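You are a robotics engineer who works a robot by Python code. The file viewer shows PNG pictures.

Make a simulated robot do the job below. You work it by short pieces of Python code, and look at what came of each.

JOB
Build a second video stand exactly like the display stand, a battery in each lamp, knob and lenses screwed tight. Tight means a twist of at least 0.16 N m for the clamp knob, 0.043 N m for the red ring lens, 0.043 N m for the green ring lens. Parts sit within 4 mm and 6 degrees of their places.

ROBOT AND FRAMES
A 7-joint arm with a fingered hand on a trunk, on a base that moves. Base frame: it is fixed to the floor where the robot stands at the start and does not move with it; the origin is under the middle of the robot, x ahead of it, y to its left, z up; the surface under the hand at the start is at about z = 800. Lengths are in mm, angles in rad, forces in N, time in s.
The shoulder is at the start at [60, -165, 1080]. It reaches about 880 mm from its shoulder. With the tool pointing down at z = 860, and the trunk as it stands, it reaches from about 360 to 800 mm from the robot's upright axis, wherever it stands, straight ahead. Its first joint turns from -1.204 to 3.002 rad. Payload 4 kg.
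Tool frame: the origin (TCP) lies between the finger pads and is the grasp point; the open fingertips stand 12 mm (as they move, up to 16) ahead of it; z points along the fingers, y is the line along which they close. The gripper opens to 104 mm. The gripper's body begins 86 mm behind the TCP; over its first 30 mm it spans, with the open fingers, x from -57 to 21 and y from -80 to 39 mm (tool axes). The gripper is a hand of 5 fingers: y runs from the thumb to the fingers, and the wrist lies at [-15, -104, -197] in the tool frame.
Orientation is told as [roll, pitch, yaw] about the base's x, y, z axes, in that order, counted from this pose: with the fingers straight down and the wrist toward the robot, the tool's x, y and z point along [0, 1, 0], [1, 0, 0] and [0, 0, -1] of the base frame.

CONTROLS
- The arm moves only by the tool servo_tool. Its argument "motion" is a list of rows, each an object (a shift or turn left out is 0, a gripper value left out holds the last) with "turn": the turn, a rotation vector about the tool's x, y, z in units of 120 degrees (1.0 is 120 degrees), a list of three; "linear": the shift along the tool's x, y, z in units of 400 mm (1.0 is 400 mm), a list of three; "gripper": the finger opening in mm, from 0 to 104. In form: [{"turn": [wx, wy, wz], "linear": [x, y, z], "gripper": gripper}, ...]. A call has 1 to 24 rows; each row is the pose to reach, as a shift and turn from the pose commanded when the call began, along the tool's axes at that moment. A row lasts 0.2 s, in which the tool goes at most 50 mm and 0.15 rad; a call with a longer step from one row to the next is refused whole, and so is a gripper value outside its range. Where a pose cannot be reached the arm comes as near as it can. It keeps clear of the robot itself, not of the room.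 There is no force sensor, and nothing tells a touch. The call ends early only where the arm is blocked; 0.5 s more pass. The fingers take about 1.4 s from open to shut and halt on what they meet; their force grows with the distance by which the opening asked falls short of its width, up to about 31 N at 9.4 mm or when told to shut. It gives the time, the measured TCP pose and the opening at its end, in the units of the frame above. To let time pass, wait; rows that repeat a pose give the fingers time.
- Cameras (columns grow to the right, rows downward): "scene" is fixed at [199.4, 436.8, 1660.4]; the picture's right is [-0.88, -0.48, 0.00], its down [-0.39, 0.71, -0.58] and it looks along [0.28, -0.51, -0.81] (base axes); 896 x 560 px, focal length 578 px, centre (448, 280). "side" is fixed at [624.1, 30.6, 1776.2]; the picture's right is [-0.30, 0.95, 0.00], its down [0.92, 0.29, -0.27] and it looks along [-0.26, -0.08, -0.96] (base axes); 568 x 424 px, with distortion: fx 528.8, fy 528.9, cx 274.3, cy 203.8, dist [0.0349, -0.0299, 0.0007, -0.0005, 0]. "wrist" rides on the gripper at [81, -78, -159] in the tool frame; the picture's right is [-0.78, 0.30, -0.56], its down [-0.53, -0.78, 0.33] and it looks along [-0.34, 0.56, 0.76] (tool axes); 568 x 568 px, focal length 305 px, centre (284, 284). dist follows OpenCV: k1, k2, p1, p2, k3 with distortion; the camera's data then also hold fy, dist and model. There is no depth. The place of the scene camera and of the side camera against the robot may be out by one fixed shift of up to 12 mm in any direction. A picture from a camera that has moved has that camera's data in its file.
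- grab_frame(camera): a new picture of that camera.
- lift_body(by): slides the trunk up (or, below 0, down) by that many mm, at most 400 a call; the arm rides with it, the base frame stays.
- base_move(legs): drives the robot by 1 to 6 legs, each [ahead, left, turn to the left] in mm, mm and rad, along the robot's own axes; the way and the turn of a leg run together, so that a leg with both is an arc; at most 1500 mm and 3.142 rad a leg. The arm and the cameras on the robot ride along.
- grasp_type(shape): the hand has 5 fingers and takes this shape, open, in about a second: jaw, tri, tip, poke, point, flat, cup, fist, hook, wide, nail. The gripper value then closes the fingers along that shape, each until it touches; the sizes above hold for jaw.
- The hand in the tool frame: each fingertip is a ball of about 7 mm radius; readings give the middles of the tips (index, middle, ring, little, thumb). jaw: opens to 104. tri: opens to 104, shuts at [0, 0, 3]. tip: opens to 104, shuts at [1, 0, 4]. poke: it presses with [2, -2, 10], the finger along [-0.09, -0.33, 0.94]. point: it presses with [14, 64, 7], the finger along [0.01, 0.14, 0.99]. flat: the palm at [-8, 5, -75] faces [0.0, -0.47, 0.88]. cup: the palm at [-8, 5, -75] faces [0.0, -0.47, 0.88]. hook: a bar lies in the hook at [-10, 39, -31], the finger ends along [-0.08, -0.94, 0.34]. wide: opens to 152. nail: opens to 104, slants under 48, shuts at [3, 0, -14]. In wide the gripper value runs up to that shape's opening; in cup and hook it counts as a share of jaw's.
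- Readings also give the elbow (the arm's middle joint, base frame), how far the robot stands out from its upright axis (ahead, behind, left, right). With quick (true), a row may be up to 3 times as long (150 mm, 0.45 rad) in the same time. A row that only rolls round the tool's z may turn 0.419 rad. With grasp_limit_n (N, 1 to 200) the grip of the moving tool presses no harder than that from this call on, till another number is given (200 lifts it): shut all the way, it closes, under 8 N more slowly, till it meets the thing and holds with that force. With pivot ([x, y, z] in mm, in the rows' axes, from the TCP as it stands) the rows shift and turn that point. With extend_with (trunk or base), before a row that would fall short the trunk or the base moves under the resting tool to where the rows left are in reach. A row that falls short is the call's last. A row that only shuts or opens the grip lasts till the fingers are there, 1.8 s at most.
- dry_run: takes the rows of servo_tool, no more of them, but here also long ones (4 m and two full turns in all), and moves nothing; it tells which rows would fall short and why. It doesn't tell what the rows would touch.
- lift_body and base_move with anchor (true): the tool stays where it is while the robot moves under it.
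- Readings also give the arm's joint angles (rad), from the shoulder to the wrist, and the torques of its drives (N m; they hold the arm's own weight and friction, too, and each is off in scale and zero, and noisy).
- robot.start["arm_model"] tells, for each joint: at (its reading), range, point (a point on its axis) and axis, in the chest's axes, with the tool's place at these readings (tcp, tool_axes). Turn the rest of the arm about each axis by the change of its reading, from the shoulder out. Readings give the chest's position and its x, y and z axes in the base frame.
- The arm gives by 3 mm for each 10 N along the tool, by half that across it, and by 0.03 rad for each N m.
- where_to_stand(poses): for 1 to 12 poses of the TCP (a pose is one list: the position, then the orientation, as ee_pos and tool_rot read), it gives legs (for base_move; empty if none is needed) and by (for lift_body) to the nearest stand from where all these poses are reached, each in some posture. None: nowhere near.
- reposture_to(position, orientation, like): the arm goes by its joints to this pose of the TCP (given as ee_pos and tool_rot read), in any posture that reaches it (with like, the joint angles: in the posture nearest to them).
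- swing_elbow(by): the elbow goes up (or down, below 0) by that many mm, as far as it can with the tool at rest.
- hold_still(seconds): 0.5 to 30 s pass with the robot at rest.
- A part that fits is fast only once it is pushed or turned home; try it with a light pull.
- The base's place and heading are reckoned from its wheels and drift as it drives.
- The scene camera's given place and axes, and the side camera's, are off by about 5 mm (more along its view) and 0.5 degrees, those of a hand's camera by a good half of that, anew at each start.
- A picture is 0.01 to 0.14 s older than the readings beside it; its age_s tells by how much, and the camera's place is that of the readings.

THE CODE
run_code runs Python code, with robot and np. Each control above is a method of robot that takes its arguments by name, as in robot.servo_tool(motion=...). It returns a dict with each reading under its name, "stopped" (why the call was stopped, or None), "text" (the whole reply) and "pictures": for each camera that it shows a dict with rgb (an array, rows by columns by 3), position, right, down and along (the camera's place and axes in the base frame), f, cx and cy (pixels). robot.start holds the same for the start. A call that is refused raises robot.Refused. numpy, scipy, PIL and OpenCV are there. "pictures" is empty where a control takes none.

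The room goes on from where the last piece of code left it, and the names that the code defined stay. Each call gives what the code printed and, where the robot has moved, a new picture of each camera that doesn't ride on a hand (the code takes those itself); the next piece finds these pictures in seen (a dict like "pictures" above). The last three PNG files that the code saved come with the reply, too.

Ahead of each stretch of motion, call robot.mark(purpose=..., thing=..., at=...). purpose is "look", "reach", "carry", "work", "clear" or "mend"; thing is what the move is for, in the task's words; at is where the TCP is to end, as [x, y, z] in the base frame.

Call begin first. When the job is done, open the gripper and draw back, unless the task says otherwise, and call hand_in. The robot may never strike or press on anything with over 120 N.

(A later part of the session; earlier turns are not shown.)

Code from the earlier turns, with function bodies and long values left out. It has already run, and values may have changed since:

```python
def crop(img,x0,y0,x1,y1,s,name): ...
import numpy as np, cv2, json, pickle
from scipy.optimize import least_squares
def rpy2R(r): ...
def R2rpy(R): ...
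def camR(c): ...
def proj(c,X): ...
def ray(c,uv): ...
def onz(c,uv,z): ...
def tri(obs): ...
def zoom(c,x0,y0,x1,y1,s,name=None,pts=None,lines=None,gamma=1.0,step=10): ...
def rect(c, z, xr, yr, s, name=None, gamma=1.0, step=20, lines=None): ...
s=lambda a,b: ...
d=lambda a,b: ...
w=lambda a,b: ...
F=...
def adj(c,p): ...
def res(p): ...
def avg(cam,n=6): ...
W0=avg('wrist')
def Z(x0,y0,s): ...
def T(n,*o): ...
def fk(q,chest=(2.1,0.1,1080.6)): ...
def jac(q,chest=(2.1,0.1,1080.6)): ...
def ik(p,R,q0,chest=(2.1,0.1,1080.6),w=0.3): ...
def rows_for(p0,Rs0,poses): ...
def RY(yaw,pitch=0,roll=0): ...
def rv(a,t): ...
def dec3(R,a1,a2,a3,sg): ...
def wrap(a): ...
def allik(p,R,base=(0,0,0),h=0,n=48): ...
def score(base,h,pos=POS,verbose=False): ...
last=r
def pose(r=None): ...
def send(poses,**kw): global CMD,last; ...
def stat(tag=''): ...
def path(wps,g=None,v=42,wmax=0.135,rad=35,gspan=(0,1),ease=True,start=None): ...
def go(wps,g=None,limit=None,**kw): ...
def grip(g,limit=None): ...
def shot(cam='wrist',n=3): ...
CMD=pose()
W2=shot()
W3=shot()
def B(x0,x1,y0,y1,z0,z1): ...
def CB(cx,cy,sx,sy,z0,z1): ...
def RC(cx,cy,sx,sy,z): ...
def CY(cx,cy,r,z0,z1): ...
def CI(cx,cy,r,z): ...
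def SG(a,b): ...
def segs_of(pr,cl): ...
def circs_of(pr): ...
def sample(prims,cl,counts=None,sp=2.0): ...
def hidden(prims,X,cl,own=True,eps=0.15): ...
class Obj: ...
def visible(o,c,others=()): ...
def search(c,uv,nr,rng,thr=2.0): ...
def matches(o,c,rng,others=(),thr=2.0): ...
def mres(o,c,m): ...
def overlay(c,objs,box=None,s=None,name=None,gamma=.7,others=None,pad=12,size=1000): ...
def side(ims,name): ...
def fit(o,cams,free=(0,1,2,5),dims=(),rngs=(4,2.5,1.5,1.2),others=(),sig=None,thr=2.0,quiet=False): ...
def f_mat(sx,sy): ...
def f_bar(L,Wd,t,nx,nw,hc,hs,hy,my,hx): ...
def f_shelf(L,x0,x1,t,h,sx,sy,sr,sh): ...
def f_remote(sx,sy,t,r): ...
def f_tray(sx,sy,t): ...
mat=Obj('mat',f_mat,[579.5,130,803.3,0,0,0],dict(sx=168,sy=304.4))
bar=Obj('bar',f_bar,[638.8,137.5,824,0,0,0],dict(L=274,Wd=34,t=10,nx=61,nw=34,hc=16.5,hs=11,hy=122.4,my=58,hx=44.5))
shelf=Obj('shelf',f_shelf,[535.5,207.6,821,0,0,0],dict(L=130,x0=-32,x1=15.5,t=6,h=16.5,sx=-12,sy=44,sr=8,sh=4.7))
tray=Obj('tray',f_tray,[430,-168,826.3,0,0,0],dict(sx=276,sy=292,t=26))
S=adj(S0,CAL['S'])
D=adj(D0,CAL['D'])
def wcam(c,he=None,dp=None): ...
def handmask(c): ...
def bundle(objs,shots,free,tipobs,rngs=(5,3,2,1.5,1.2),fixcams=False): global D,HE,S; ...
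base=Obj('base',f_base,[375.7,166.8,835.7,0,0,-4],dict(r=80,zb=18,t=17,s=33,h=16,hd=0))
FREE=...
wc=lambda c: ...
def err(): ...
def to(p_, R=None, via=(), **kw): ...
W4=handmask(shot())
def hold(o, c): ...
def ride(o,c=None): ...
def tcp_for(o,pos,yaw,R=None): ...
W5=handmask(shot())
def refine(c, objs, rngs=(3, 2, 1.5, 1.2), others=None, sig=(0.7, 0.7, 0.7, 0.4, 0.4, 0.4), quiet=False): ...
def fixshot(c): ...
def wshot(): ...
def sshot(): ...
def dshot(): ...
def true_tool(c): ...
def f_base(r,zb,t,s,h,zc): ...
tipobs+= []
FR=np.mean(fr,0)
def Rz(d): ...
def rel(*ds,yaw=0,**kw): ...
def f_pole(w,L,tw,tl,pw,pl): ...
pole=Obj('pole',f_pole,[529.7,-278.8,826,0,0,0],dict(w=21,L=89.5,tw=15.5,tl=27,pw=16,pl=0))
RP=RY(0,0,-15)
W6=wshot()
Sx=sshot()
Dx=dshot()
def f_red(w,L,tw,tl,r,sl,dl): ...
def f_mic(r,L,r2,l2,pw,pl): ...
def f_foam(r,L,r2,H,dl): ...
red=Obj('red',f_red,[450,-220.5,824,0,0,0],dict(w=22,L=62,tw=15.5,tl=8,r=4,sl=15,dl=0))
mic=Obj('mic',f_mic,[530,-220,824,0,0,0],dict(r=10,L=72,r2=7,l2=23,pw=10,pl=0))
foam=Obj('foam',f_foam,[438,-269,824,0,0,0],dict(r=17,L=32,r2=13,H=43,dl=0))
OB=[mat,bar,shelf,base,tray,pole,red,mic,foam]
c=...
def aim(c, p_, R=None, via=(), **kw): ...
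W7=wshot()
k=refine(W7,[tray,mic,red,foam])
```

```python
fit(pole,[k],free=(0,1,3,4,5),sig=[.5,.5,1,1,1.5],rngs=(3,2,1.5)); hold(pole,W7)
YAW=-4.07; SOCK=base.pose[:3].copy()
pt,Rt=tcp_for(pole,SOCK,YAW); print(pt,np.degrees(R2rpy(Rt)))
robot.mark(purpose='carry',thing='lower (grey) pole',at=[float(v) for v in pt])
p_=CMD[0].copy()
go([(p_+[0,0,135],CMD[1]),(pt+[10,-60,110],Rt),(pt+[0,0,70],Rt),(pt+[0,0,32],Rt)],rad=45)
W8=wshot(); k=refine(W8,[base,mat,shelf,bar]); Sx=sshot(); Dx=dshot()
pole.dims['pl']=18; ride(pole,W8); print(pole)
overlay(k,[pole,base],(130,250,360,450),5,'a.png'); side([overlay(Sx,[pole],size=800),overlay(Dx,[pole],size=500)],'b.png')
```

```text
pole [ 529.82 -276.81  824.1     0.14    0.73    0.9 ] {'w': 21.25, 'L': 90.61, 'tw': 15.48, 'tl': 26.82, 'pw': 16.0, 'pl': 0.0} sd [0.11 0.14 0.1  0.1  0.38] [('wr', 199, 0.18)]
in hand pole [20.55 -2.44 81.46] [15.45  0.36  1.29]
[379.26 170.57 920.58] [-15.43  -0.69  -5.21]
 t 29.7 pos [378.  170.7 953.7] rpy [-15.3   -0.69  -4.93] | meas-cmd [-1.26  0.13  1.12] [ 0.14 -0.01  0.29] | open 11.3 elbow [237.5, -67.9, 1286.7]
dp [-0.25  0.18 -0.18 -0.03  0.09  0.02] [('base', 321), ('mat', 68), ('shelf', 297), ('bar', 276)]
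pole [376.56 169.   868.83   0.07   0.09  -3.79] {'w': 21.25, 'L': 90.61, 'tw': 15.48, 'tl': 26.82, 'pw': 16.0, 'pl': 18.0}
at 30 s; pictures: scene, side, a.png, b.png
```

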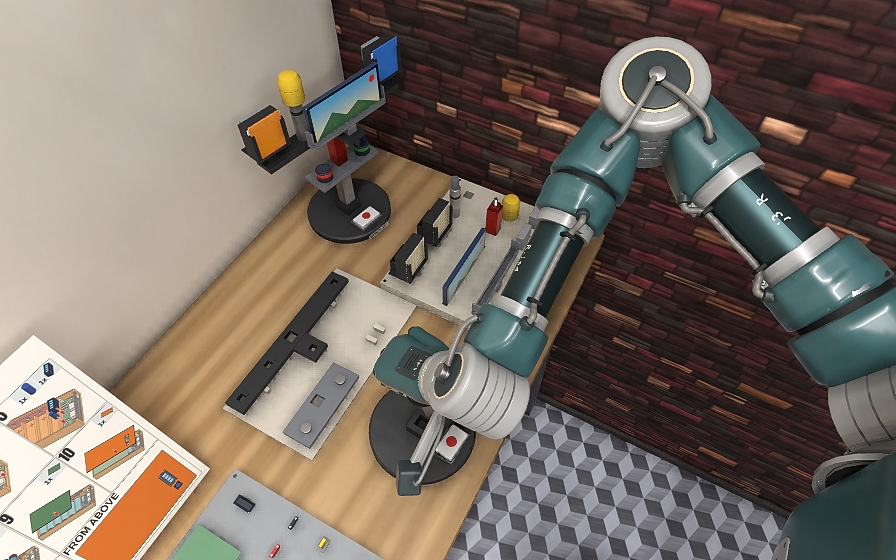

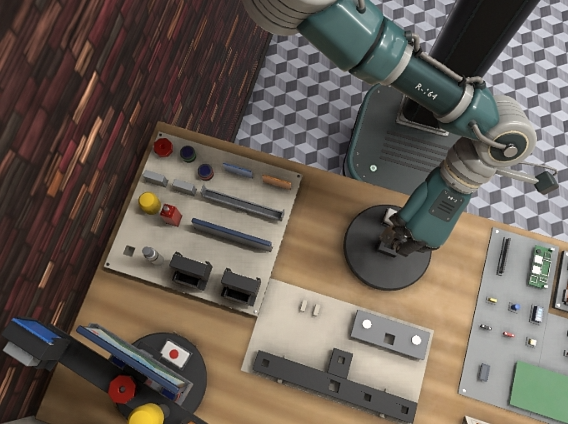

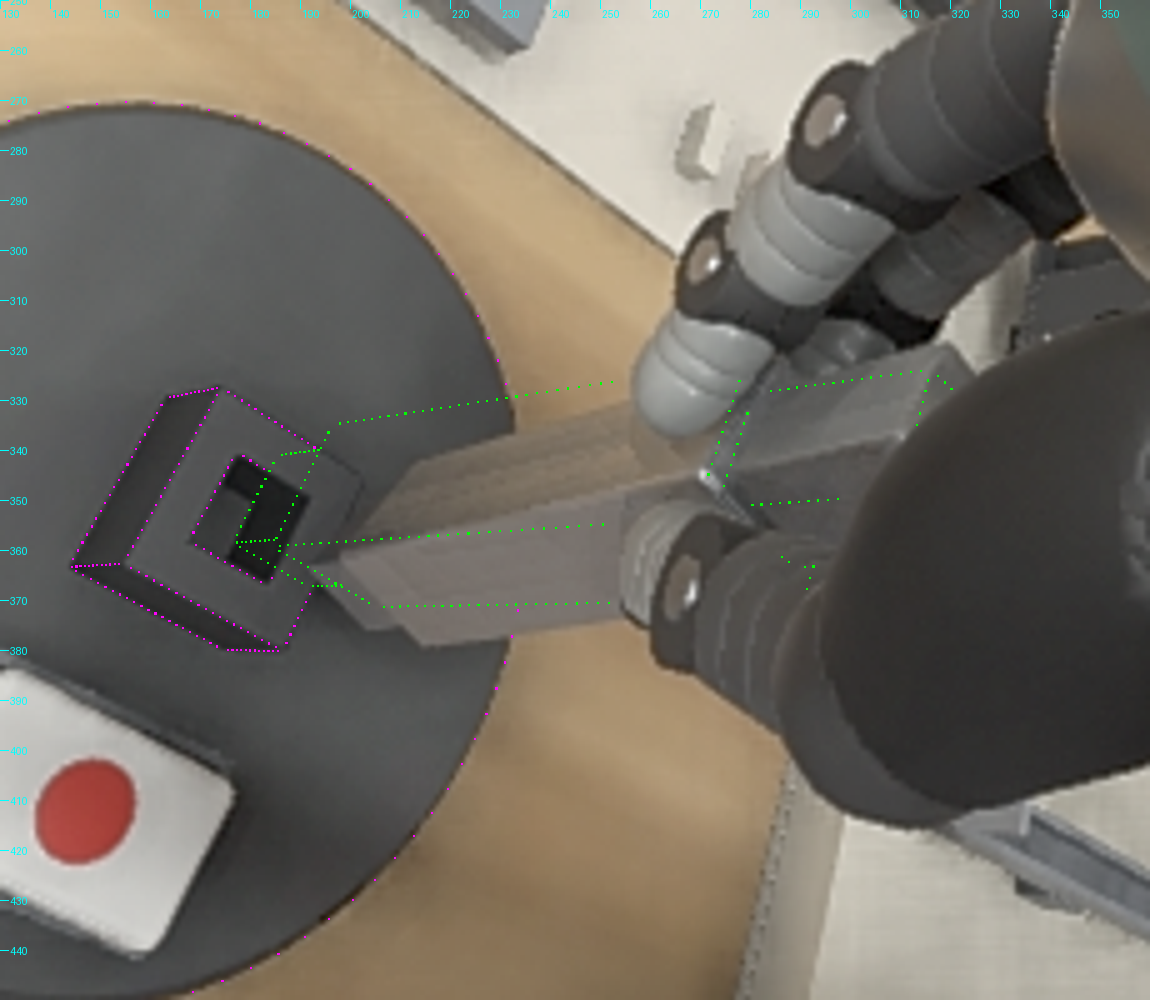

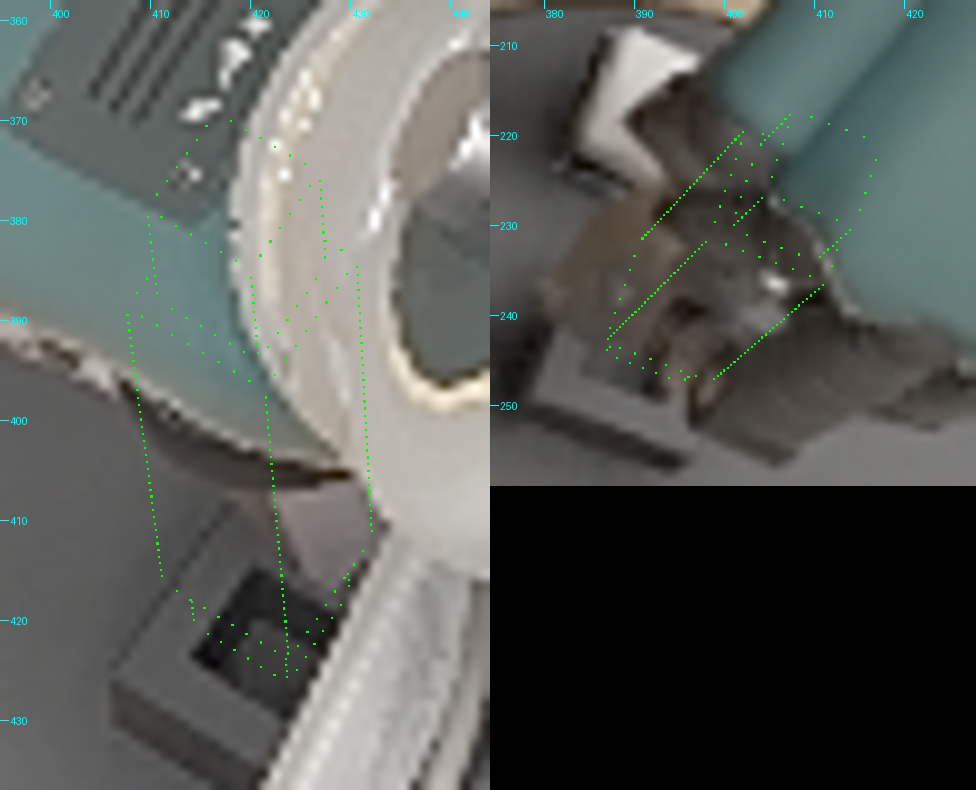

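```python
def pnp(o,obs,free=(0,1,2,3,4,5),sig=None):
    p0=o.pose.copy(); sg=np.array(sig if sig is not None else [20]*len(free),float)
    def f(x):
        o.pose[list(free)]=x; return np.r_[np.concatenate([(proj(c,o.w(X))-u) for c,X,u in obs]),(x-p0[list(free)])/sg]
    r=least_squares(f,p0[list(free)]); f(r.x); print(o,np.round(r.fun[:2*len(obs)],1))
zz=Z(130,250,5); h=10.7; Lp=90.6
pnp(pole,[(k,[-h,h,Lp],zz(708,476)),(k,[-h,h,0],zz(340,555)),(k,[h,h,0],zz(415,462)),(k,[-h,-h,0],zz(422,645)),(k,[-8,8,-18],zz(305,565)),(k,[-8,-8,-18],zz(365,630)),(k,[7.7,7.7,117.4],zz(945,345)),(k,[-7.7,7.7,117.4],zz(905,432))])
fit(pole,[k],free=range(6),dims=('pl','pw'),rngs=(2,1.5,1.2))
overlay(k,[pole,base],(160,280,340,400),6,'a.png'); side([overlay(Sx,[pole],(400,385,445,440),14),overlay(Dx,[pole],(370,205,420,260),12)],'b.png')
print(last['fingertips']); tt=true_tool(W8); R_,t_=pole.Rt(); print((W8['tips']@tt[1].T+tt[0]-t_)@R_)
```

```text
pole [377.13 153.34 866.17  -6.01   0.72 -20.09] {'w': 21.25, 'L': 90.61, 'tw': 15.48, 'tl': 26.82, 'pw': 16.0, 'pl': 18.0} [ 0.8 -0.8 -0.6  0.2 -0.  -0.3  0.2  0.  -0.1  0.3  0.2 -0.   0.5 -0.2 -1.   0.7]
pole [375.86 155.44 869.88  -6.75  -0.29 -21.29] {'w': 21.25, 'L': 90.61, 'tw': 15.48, 'tl': 26.82, 'pw': 15.64, 'pl': 18.19} sd [0.29 0.61 1.08 0.22 0.37 0.44 0.72 0.34] [('wr', 225, 0.15)]
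[[8.9, 8.0, 2.0], [-10.2, 15.4, 3.7], [-25.6, -4.4, -66.1], [-36.2, -4.4, -71.2], [0.7, -12.9, 2.2]]
[[  2.59  15.59  81.14]
 [ 14.99  -0.73  82.67]
 [ -5.39 -11.37 153.19]
 [ -2.93 -20.75 159.85]
 [-15.23   1.94  81.4 ]]
at 30 s; pictures: a.png, b.png
```

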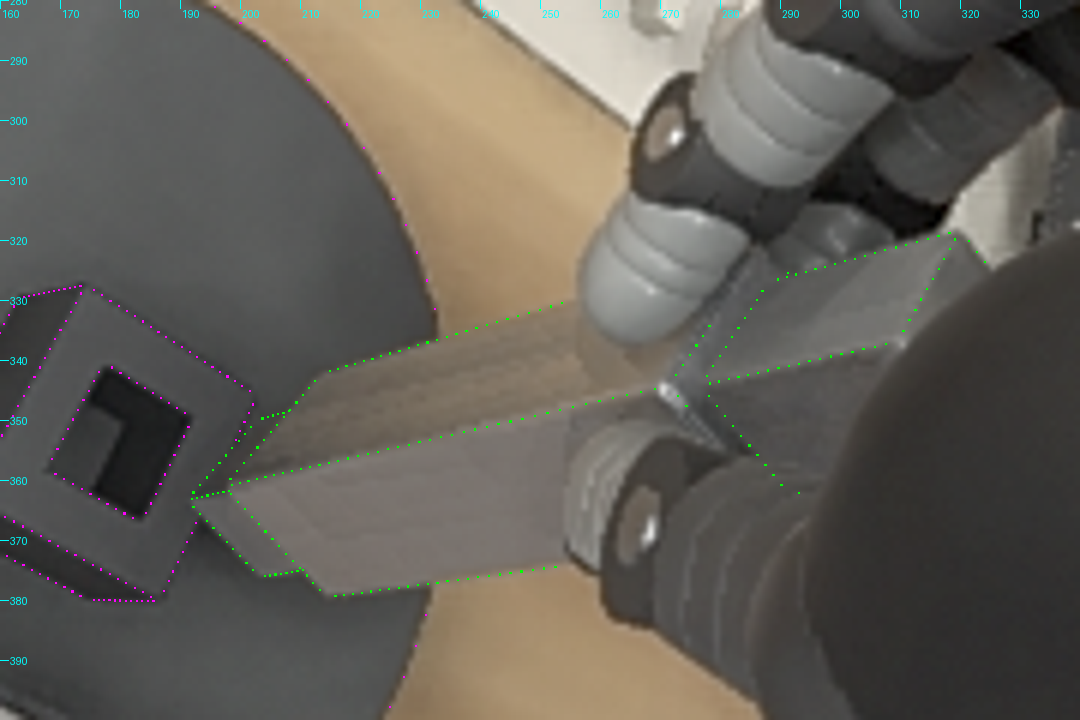

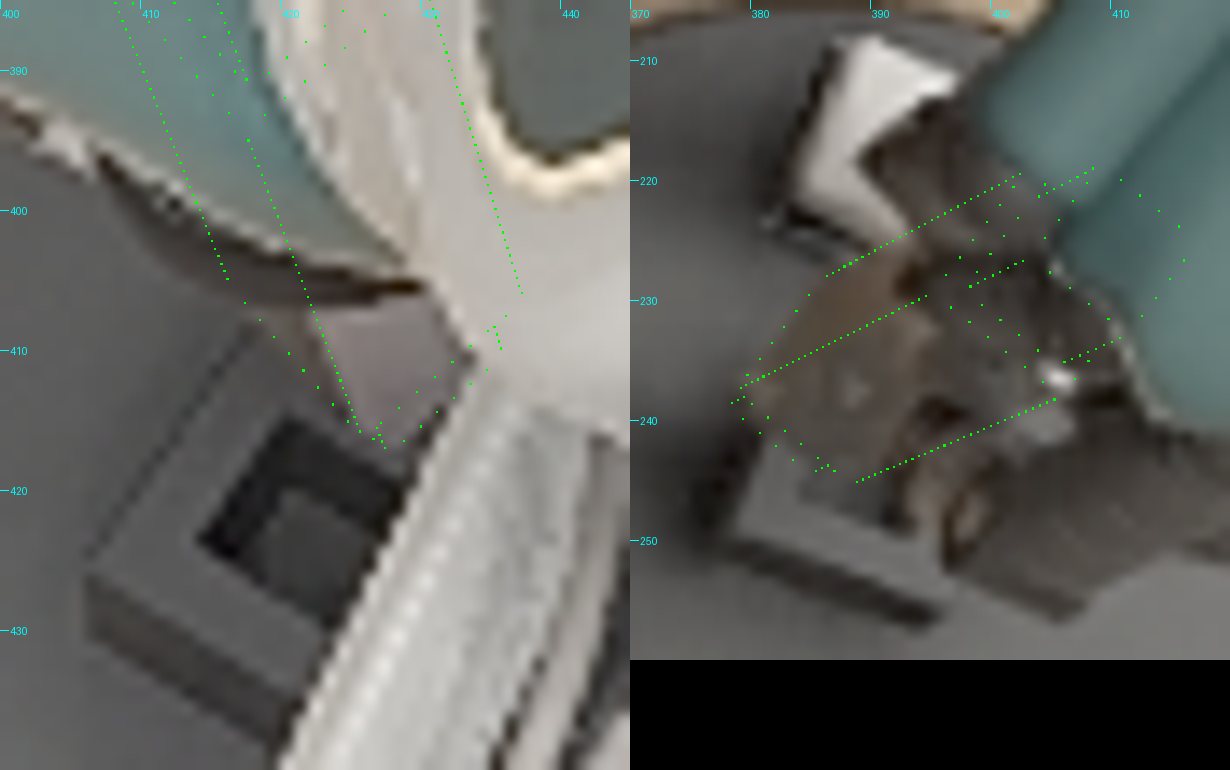

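```python
def roi(c,poly):
    c=dict(c); z=np.zeros(c['rgb'].shape[:2],np.uint8); cv2.fillPoly(z,[np.round(np.array(poly)).astype(np.int32)],1); c['mask']=np.where(z>0,1e9,0); return c
def excl(c,*polys):
    c=dict(c); m=np.array(c['mask']) if c.get('mask') is not None else np.full(c['rgb'].shape[:2],1e9)
    for poly in polys:
        z=np.zeros(c['rgb'].shape[:2],np.uint8); cv2.fillPoly(z,[np.round(np.array(poly)).astype(np.int32)],1); m[z>0]=0
    c['mask']=m; return c
pole.dims.update(pl=18,pw=15.6)
fit(pole,[k,roi(Sx,[(417,408),(431,407),(432,411),(427,419),(419,413)]),roi(Dx,[(376,238),(384,226),(391,225),(390,236),(382,243)])],free=range(6),rngs=(2,1.5,1.2))
hold(pole,W8)
pt,Rt=tcp_for(pole,SOCK,YAW); print(pt,np.degrees(R2rpy(Rt)))
robot.mark(purpose='carry',thing='lower (grey) pole',at=[float(v) for v in pt])
aim(W8,pt+[0,0,22.5],Rt,v=14,wmax=.09)
W9=wshot(); k=refine(W9,[base,mat,shelf,bar]); Sx=sshot(); Dx=dshot()
ride(pole,W9); print(pole)
fit(pole,[k],free=range(6),rngs=(2.5,1.5,1.2),sig=[.7]*3+[1.5]*3); print('tip',pole.w([0,0,-18]),SOCK)
overlay(k,[pole,base],(150,280,340,410),6,'a.png'); side([overlay(Sx,[pole,base],(400,385,445,440),14),overlay(Dx,[pole,base],(370,205,420,260),12)],'b.png')
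```

```text
pole [375.67 155.81 870.43  -6.83  -0.46 -21.43] {'w': 21.25, 'L': 90.61, 'tw': 15.48, 'tl': 26.82, 'pw': 15.6, 'pl': 18.0} sd [0.17 0.33 0.59 0.14 0.22 0.4 ] [('wr', 226, 0.17), ('sc', 30, 0.12), ('si', 38, 0.18)]
in hand pole [ 7.39 -2.16 83.42] [  7.77   4.42 -15.9 ]
[375.68 173.82 920.18] [-8.69 -2.09 12.29]
 t 31.0 pos [376.5 173.6 942.1] rpy [-8.65 -2.29 11.8 ] | meas-cmd [-0.17 -0.16 -0.31] [ 0.15 -0.1  -0.21] | open 11.3 elbow [207.1, -116.1, 1270.5]
dp [ 0.78 -0.34  0.34 -0.23  0.14  0.09] [('base', 301), ('mat', 59), ('shelf', 240), ('bar', 156)]
pole [379.09 168.42 858.6   -0.17  -0.01  -4.41] {'w': 21.25, 'L': 90.61, 'tw': 15.48, 'tl': 26.82, 'pw': 15.6, 'pl': 18.0}
pole [379.47 168.44 858.72  -0.34  -0.5   -4.14] {'w': 21.25, 'L': 90.61, 'tw': 15.48, 'tl': 26.82, 'pw': 15.6, 'pl': 18.0} sd [0.28 0.24 0.64 0.14 0.21 0.42] [('wr', 224, 0.18)]
tip [379.62 168.32 840.72] [377.67 168.84 836.57]
at 31 s; pictures: scene, side, a.png, b.png
```

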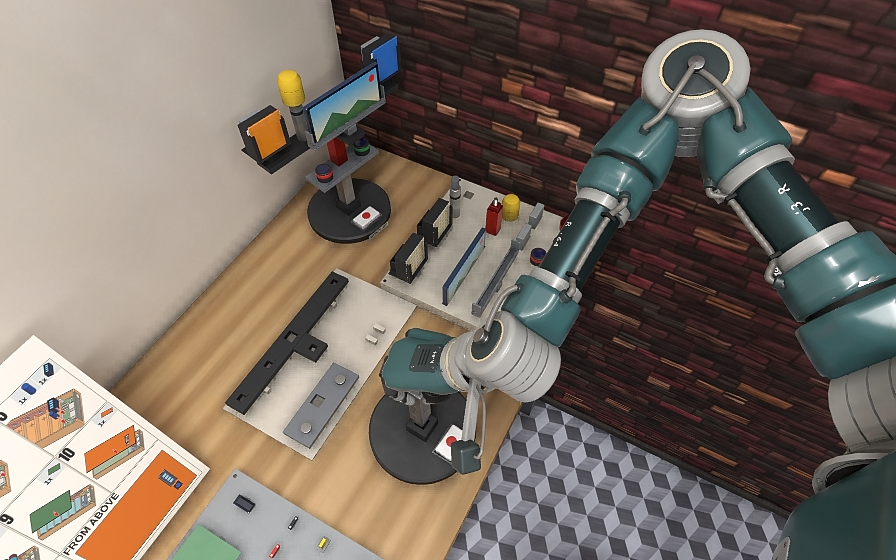

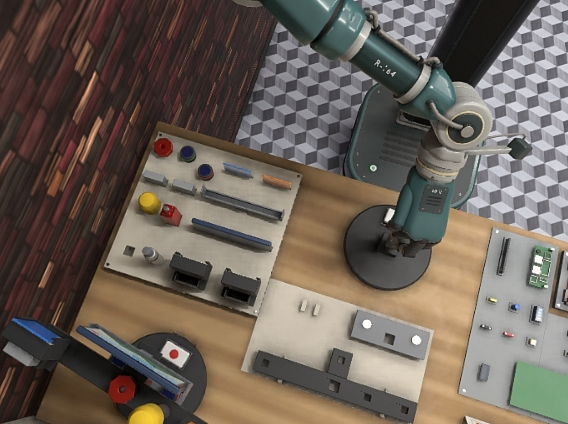

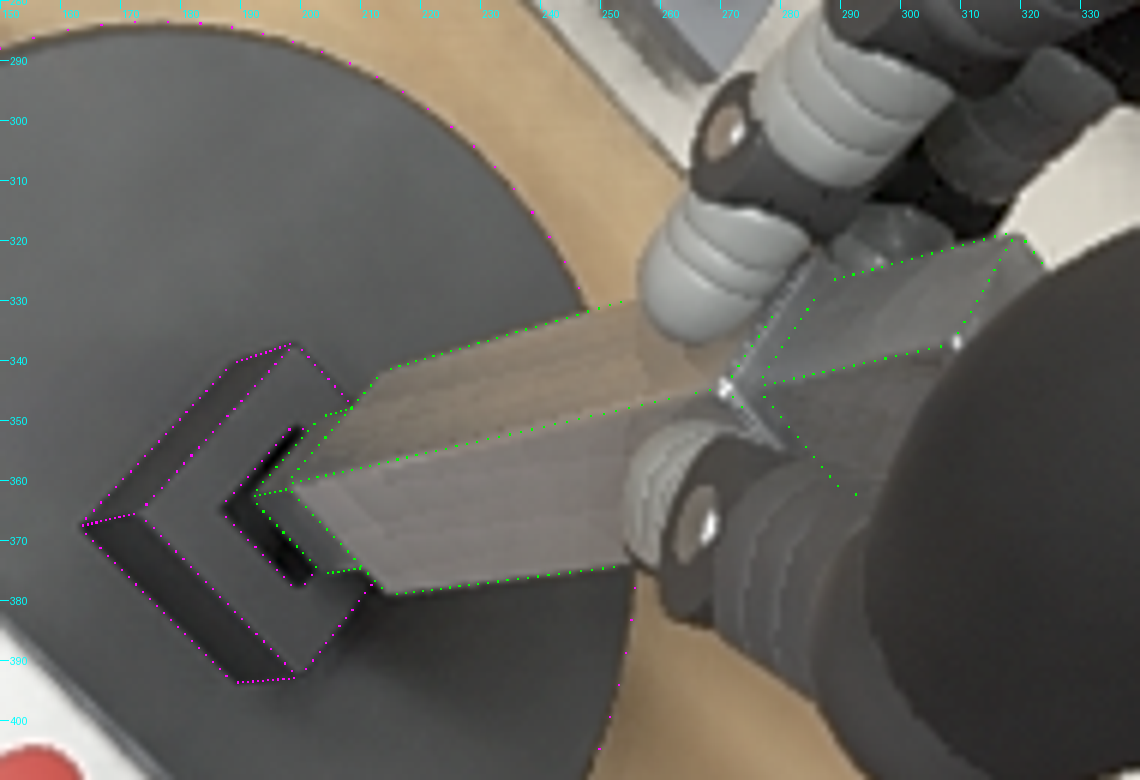

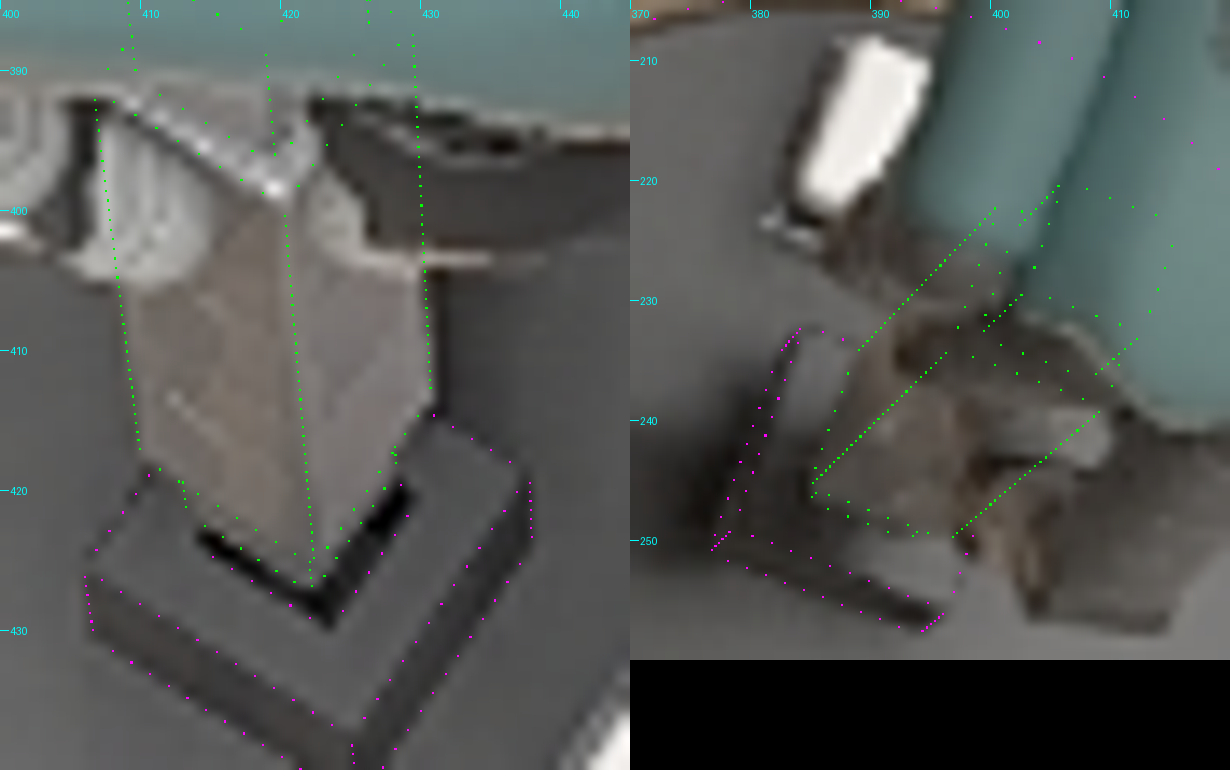

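```python
Sr=roi(Sx,[(406,406),(433,405),(433,416),(423,429),(408,419)])
fit(pole,[k,Sr],free=range(6),rngs=(1.5,1.2),sig=[.7]*3+[1.5]*3); tip=pole.w([0,0,-18]); print('tip',tip)
hold(pole,W9)
d=SOCK-tip; d[2]=0
robot.mark(purpose='work',thing='lower (grey) pole',at=[float(v) for v in pt])
rel(d+[0,0,-1],d+[0,0,-3],v=3)
def look(o,stat_objs,tipl=None,box=None,free=range(6),sig=None,sroi=None,name='a.png',s=6):
    global c,k,Sx,Dx
    c=wshot(); k=refine(c,stat_objs,others=stat_objs+[o]); Sx=sshot(); Dx=dshot(); ride(o,c); 
    cams=[k]+([roi(Sx,sroi)] if sroi else [])
    fit(o,cams,free=free,rngs=(2.5,1.5,1.2),sig=sig or ([.7]*3+[1.5]*3)[:len(free)],others=stat_objs)
    print('tool',true_tool(c)[0],'cmd',CMD[0],'torq',last['joint torques'])
    if tipl is not None: print('tip',o.w(tipl))
    overlay(k,[o]+stat_objs,box,s if box else None,name)
look(pole,[base,mat,shelf,bar],[0,0,-18],(150,280,340,410),sroi=[(406,406),(433,405),(433,416),(423,429),(408,419)])
```

```text
pole [379.37 168.49 858.9   -0.37  -0.53  -4.14] {'w': 21.25, 'L': 90.61, 'tw': 15.48, 'tl': 26.82, 'pw': 15.6, 'pl': 18.0} sd [0.25 0.22 0.6  0.13 0.2  0.4 ] [('wr', 223, 0.18), ('sc', 92, 0.22)]
tip [379.52 168.36 840.91]
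in hand pole [ 7.36 -1.87 83.13] [  7.58   3.88 -15.71]
 t 31.7 pos [374.9 173.4 939.1] rpy [-8.65 -2.29 11.69] | meas-cmd [ 0.09 -0.84 -0.31] [ 0.15 -0.1  -0.32] | open 11.3 elbow [209.2, -116.2, 1270.3]
dp [ 1.07  0.23  0.46 -0.01  0.06  0.14] [('base', 279), ('mat', 59), ('shelf', 236), ('bar', 154)]
pole [378.53 168.76 856.25  -0.25  -0.63  -4.13] {'w': 21.25, 'L': 90.61, 'tw': 15.48, 'tl': 26.82, 'pw': 15.6, 'pl': 18.0} sd [0.24 0.22 0.6  0.12 0.2  0.37] [('wr', 217, 0.16), ('sc', 96, 0.21)]
tool [375.95 173.92 939.76] cmd [374.81 174.24 939.41] torq [13.45, -2.79, 7.26, -1.24, -0.7, -0.12, 0.16]
tip [378.72 168.67 838.25]
at 32 s; pictures: scene, side, a.png
```

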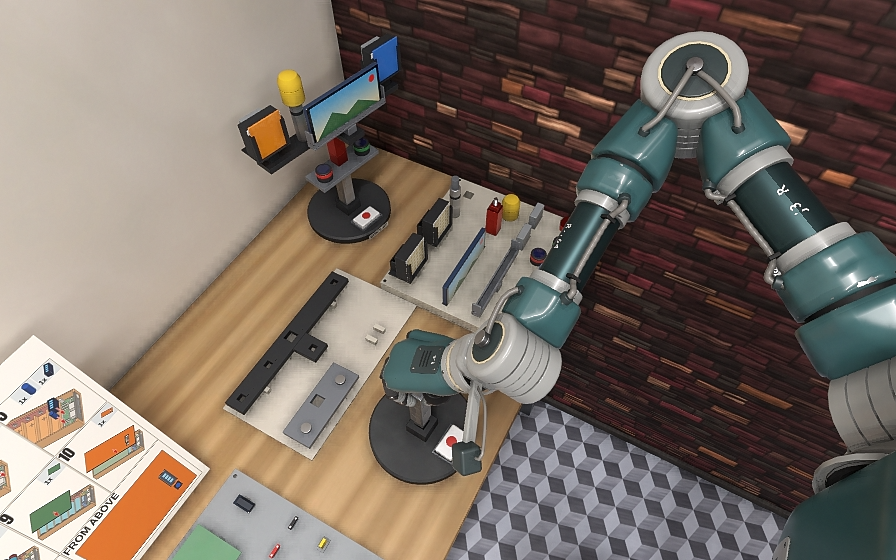

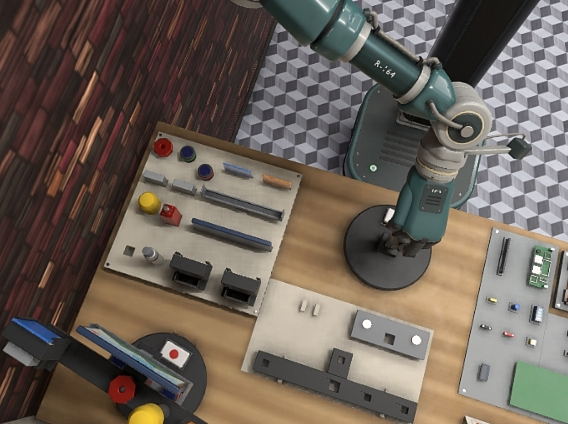

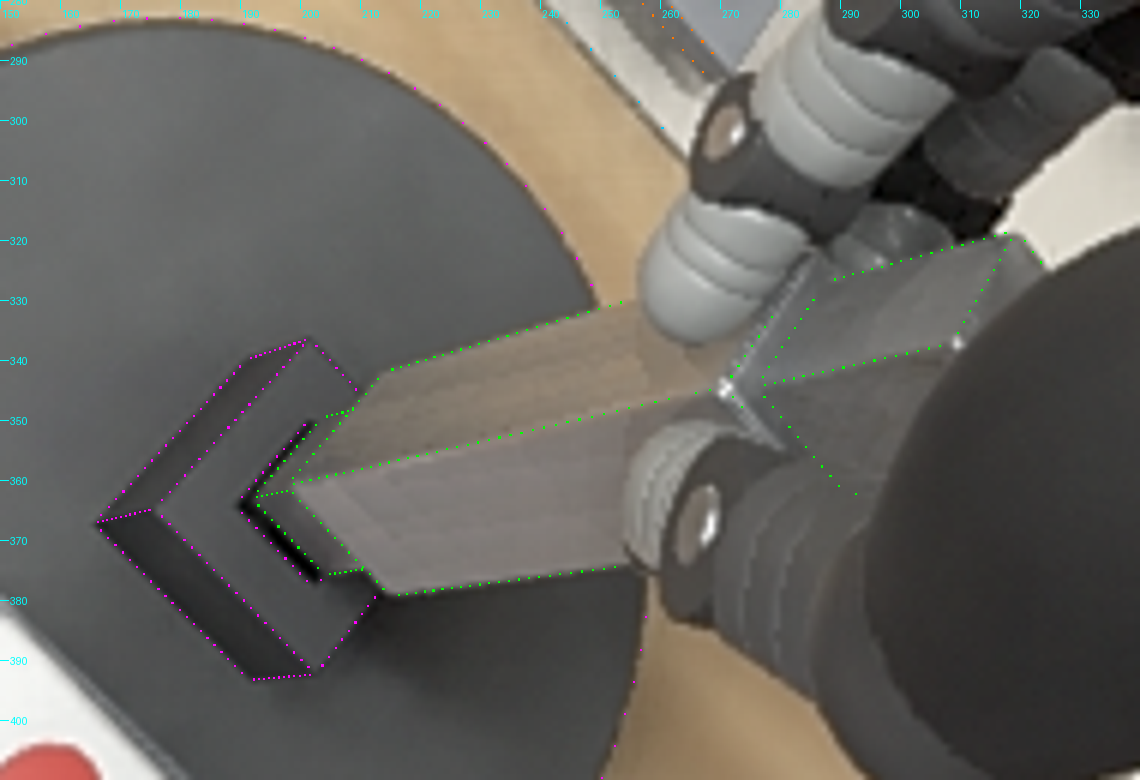

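```python
rel([-1.05,.15,-.3],[-1.05,.15,-8],v=3)
look(pole,[base,mat,shelf,bar],[0,0,-18],(150,280,340,410))
```

```text
t 32.9 pos [373.  173.  932.1] rpy [-8.65 -2.29 11.69] | meas-cmd [-0.76 -1.39  0.69] [ 0.15 -0.1  -0.32] | open 11.2 elbow [208.3, -115.2, 1261.3]
dp [ 0.94  0.48 -0.14 -0.02  0.09  0.11] [('base', 280), ('mat', 58), ('shelf', 242), ('bar', 154)]
pole [377.27 169.08 848.42   0.14  -1.01  -4.56] {'w': 21.25, 'L': 90.61, 'tw': 15.48, 'tl': 26.82, 'pw': 15.6, 'pl': 18.0} sd [0.3  0.26 0.72 0.18 0.26 0.47] [('wr', 195, 0.21)]
tool [374.2  173.64 931.55] cmd [373.76 174.39 931.41] torq [12.79, -2.84, 7.4, -1.02, -0.83, -0.22, 0.21]
tip [377.58 169.1  830.43]
at 33 s; pictures: scene, side, a.png
```

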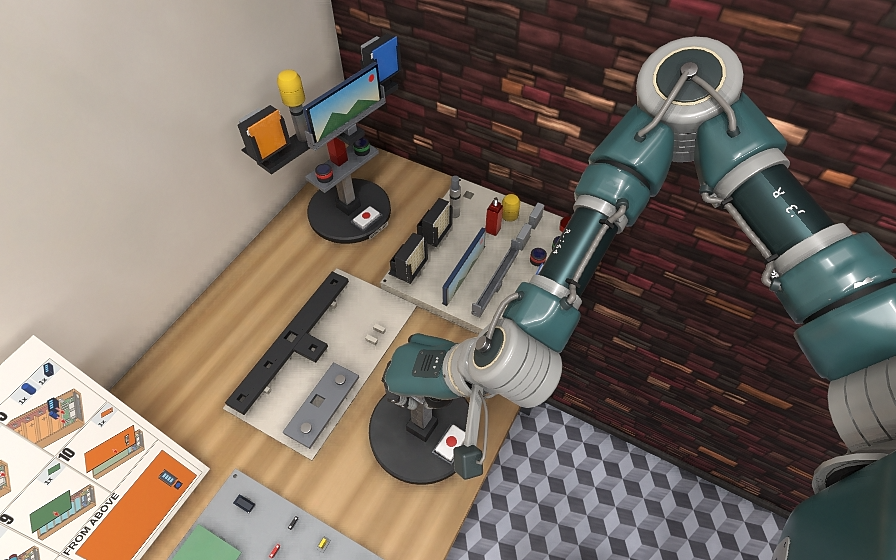

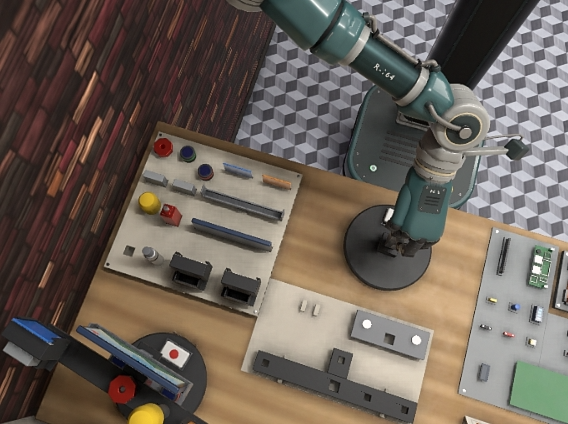

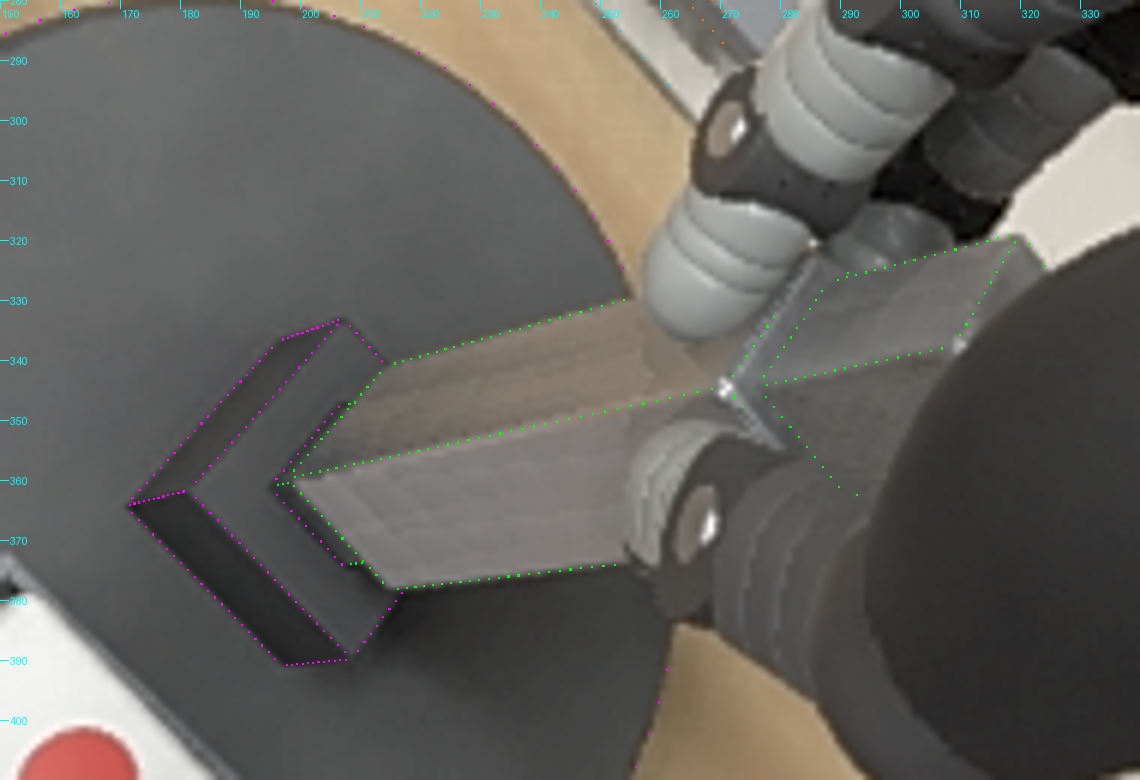

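```python
TQ0=np.array(last['joint torques'])
def force(t0=None):
    q=np.array(last['joint angles']); J=jac(q)[:3]/1000; dt=np.array(last['joint torques'])-(TQ0 if t0 is None else t0)
    return -np.linalg.lstsq(J.T,dt,rcond=None)[0]
rel([1.2,0,-6],[1.4,0,-18.5],v=4); print('F',force())
look(pole,[base,mat,shelf,bar],[0,0,-18],(150,280,340,410))
```

```text
t 34.3 pos [374.4 173.6 920.2] rpy [-8.77 -2.58 11.8 ] | meas-cmd [-0.76 -0.79  7.29] [ 0.09 -0.41 -0.21] | open 11.8 elbow [209.5, -114.5, 1256.7]
F [-0.1  -2.1  12.43]
dp [ 1.24  0.23 -0.62 -0.03  0.05  0.07] [('base', 257), ('mat', 58), ('shelf', 238), ('bar', 150)]
pole [378.69 168.03 836.09  -1.14  -1.65  -4.44] {'w': 21.25, 'L': 90.61, 'tw': 15.48, 'tl': 26.82, 'pw': 15.6, 'pl': 18.0} sd [0.51 0.44 1.23 0.44 0.68 0.58] [('wr', 155, 0.22)]
tool [375.75 174.18 919.61] cmd [375.16 174.39 912.91] torq [7.7, -3.91, 3.54, -0.42, 0.37, 0.65, 0.21]
tip [379.18 167.63 818.1 ]
at 34 s; pictures: scene, side, a.png
```

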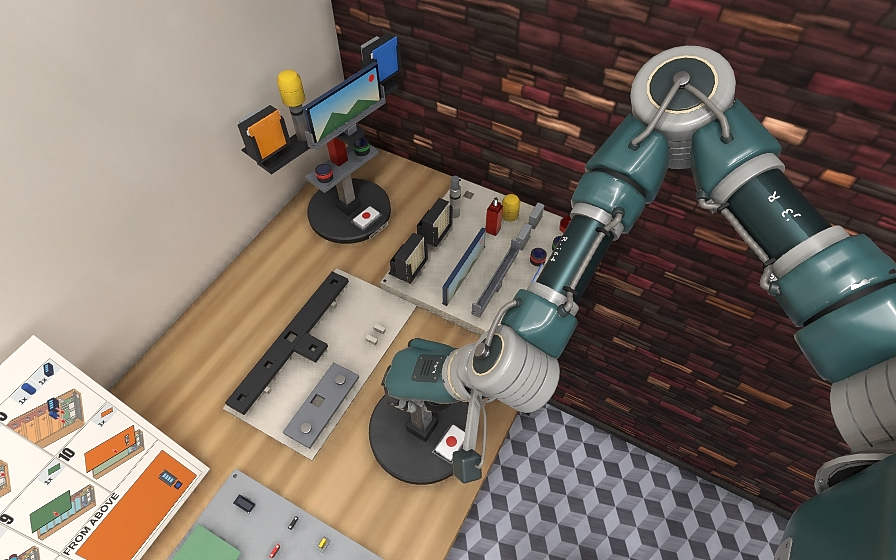

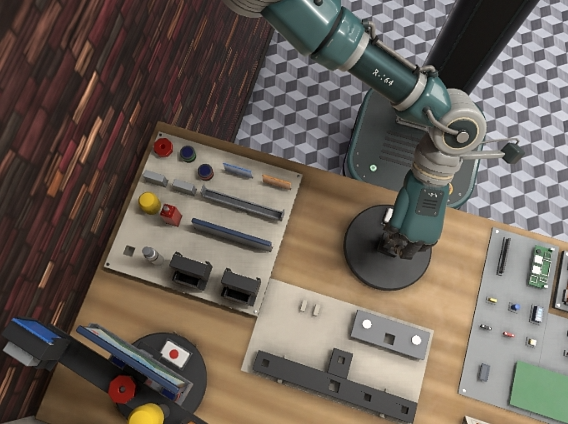

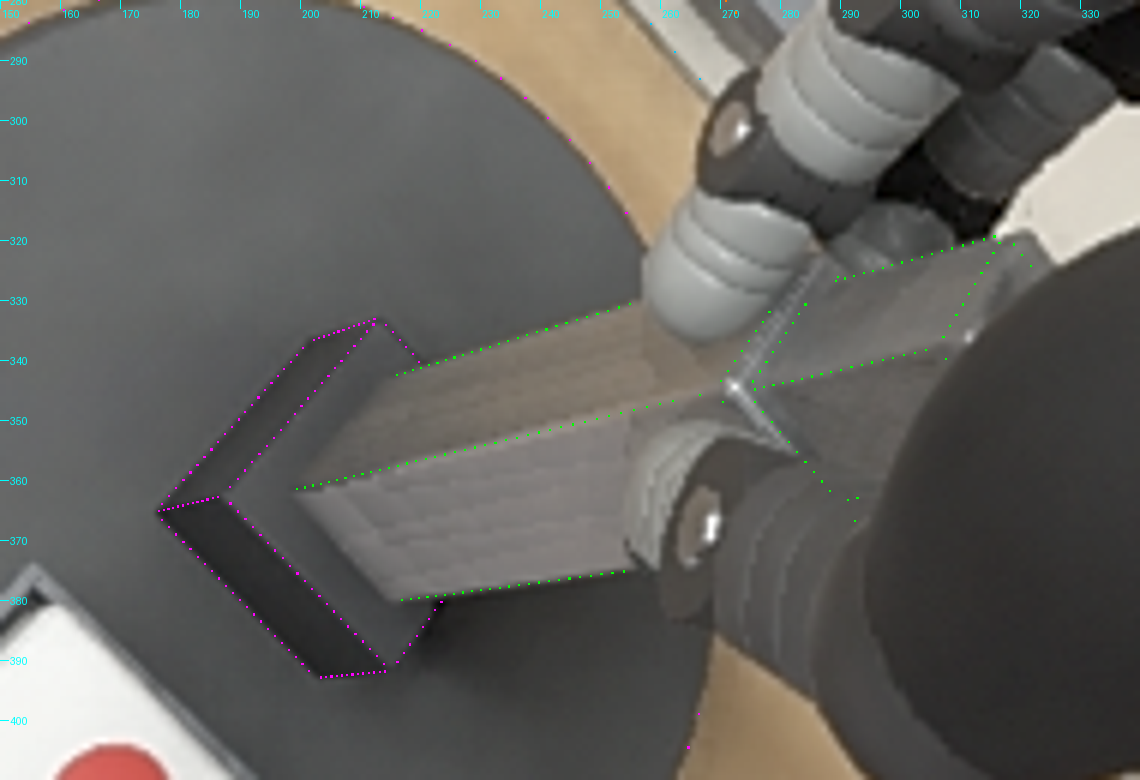

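```python
pole.pose[:]=[*SOCK[:2],839,0,0,YAW]
fit(pole,[k,roi(Sx,[(404,409),(436,408),(436,420),(423,432),(406,424)])],free=range(6),rngs=(2.5,1.5,1.2),sig=[.5,.5,3,1,1,1],others=[base])
overlay(k,[pole,base],(150,280,340,410),6,'a.png'); overlay(Sx,[pole,base],(395,385,450,450),14,'b.png')
```

```text
pole [377.65 168.79 837.8    0.01   0.16  -4.54] {'w': 21.25, 'L': 90.61, 'tw': 15.48, 'tl': 26.82, 'pw': 15.6, 'pl': 18.0} sd [0.25 0.24 0.7  0.15 0.25 0.53] [('wr', 186, 0.22), ('sc', 88, 0.23)]
at 34 s; pictures: a.png, b.png
```

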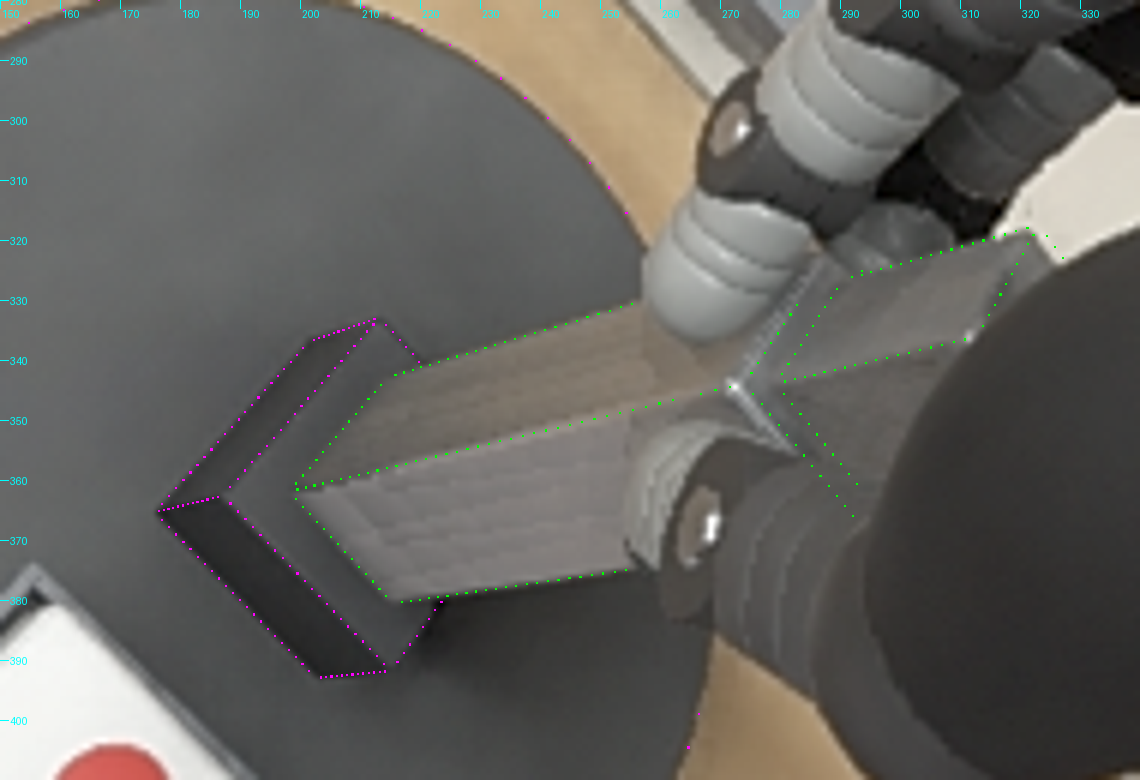

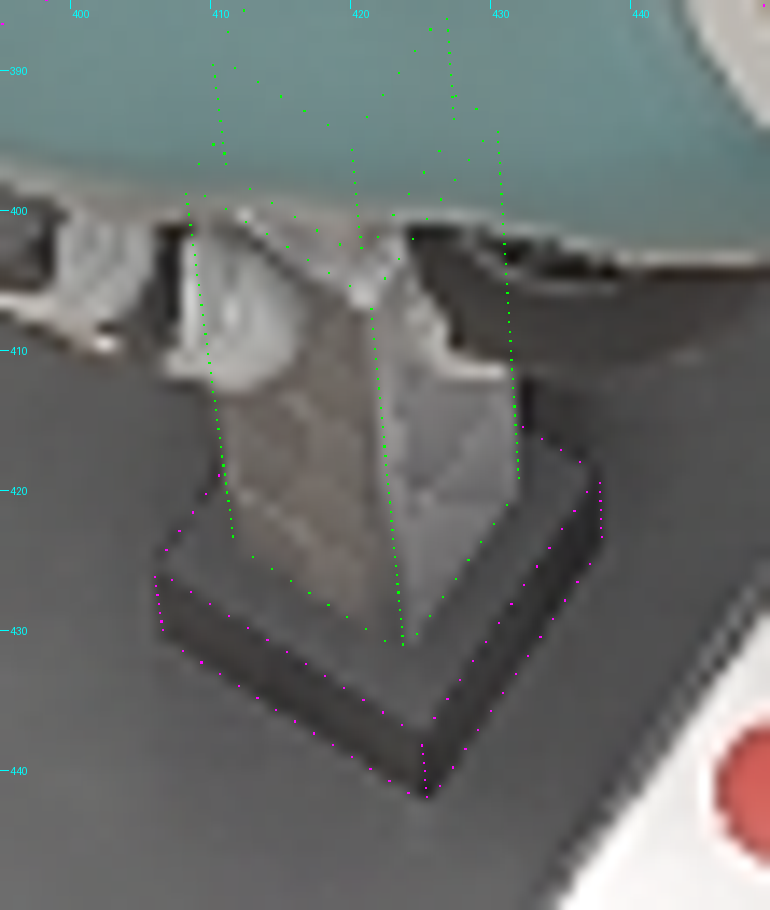

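```python
def depth(o,stat_objs,sroi=None,free=range(6),sig=(.5,.5,3,1,1,1),name='a.png',box=None,rngs=(2.5,1.5,1.2),s=6):
    global c,k,Sx,Dx
    c=wshot(); k=refine(c,stat_objs,others=stat_objs+[o]); Sx=sshot(); Dx=dshot()
    fit(o,[k]+([roi(Sx,sroi)] if sroi else []),free=free,rngs=rngs,sig=sig,others=stat_objs)
    print('tool',true_tool(c)[0],'cmd',CMD[0],'F',force())
    if name: overlay(k,[o]+stat_objs,box,s if box else None,name)
rel([0,0,-6],v=3)
depth(pole,[base,mat,shelf,bar],box=(150,280,340,410))
rel([0,0,16.5],v=5)
depth(pole,[base,mat,shelf,bar],box=(150,280,340,410),name='b.png')
```

```text
t 35.2 pos [373.2 178.3 917.3] rpy [-8.88 -2.75 12.32] | meas-cmd [-1.96  3.91 10.39] [ 0.02 -0.6   0.3 ] | open 13.0 elbow [214.6, -111.1, 1259.6]
dp [ 1.42 -0.21  0.38 -0.    0.01 -0.08] [('base', 256), ('mat', 58), ('shelf', 233), ('bar', 132)]
pole [377.7  168.74 835.5    0.29   0.76  -5.1 ] {'w': 21.25, 'L': 90.61, 'tw': 15.48, 'tl': 26.82, 'pw': 15.6, 'pl': 18.0} sd [0.39 0.32 1.82 0.59 0.94 0.61] [('wr', 134, 0.22)]
tool [374.58 178.   917.35] cmd [375.16 174.39 906.91] F [-1.26  3.32 17.75]
 t 36.7 pos [373.2 176.2 920.1] rpy [-8.59 -1.89 12.66] | meas-cmd [-1.96  1.81 -3.31] [0.12 0.3  0.65] | open 10.8 elbow [211.4, -113.6, 1259.9]
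dp [ 0.16  1.53  0.39  0.02 -0.06 -0.05] [('base', 252), ('mat', 57), ('shelf', 219), ('bar', 130)]
pole [377.66 168.73 835.97   0.34   0.54  -5.81] {'w': 21.25, 'L': 90.61, 'tw': 15.48, 'tl': 26.82, 'pw': 15.6, 'pl': 18.0} sd [0.37 0.3  1.26 0.42 0.71 0.53] [('wr', 127, 0.16)]
tool [373.64 177.3  920.68] cmd [375.16 174.39 923.41] F [  1.33   7.35 -11.98]
at 37 s; pictures: scene, side, a.png, b.png
```

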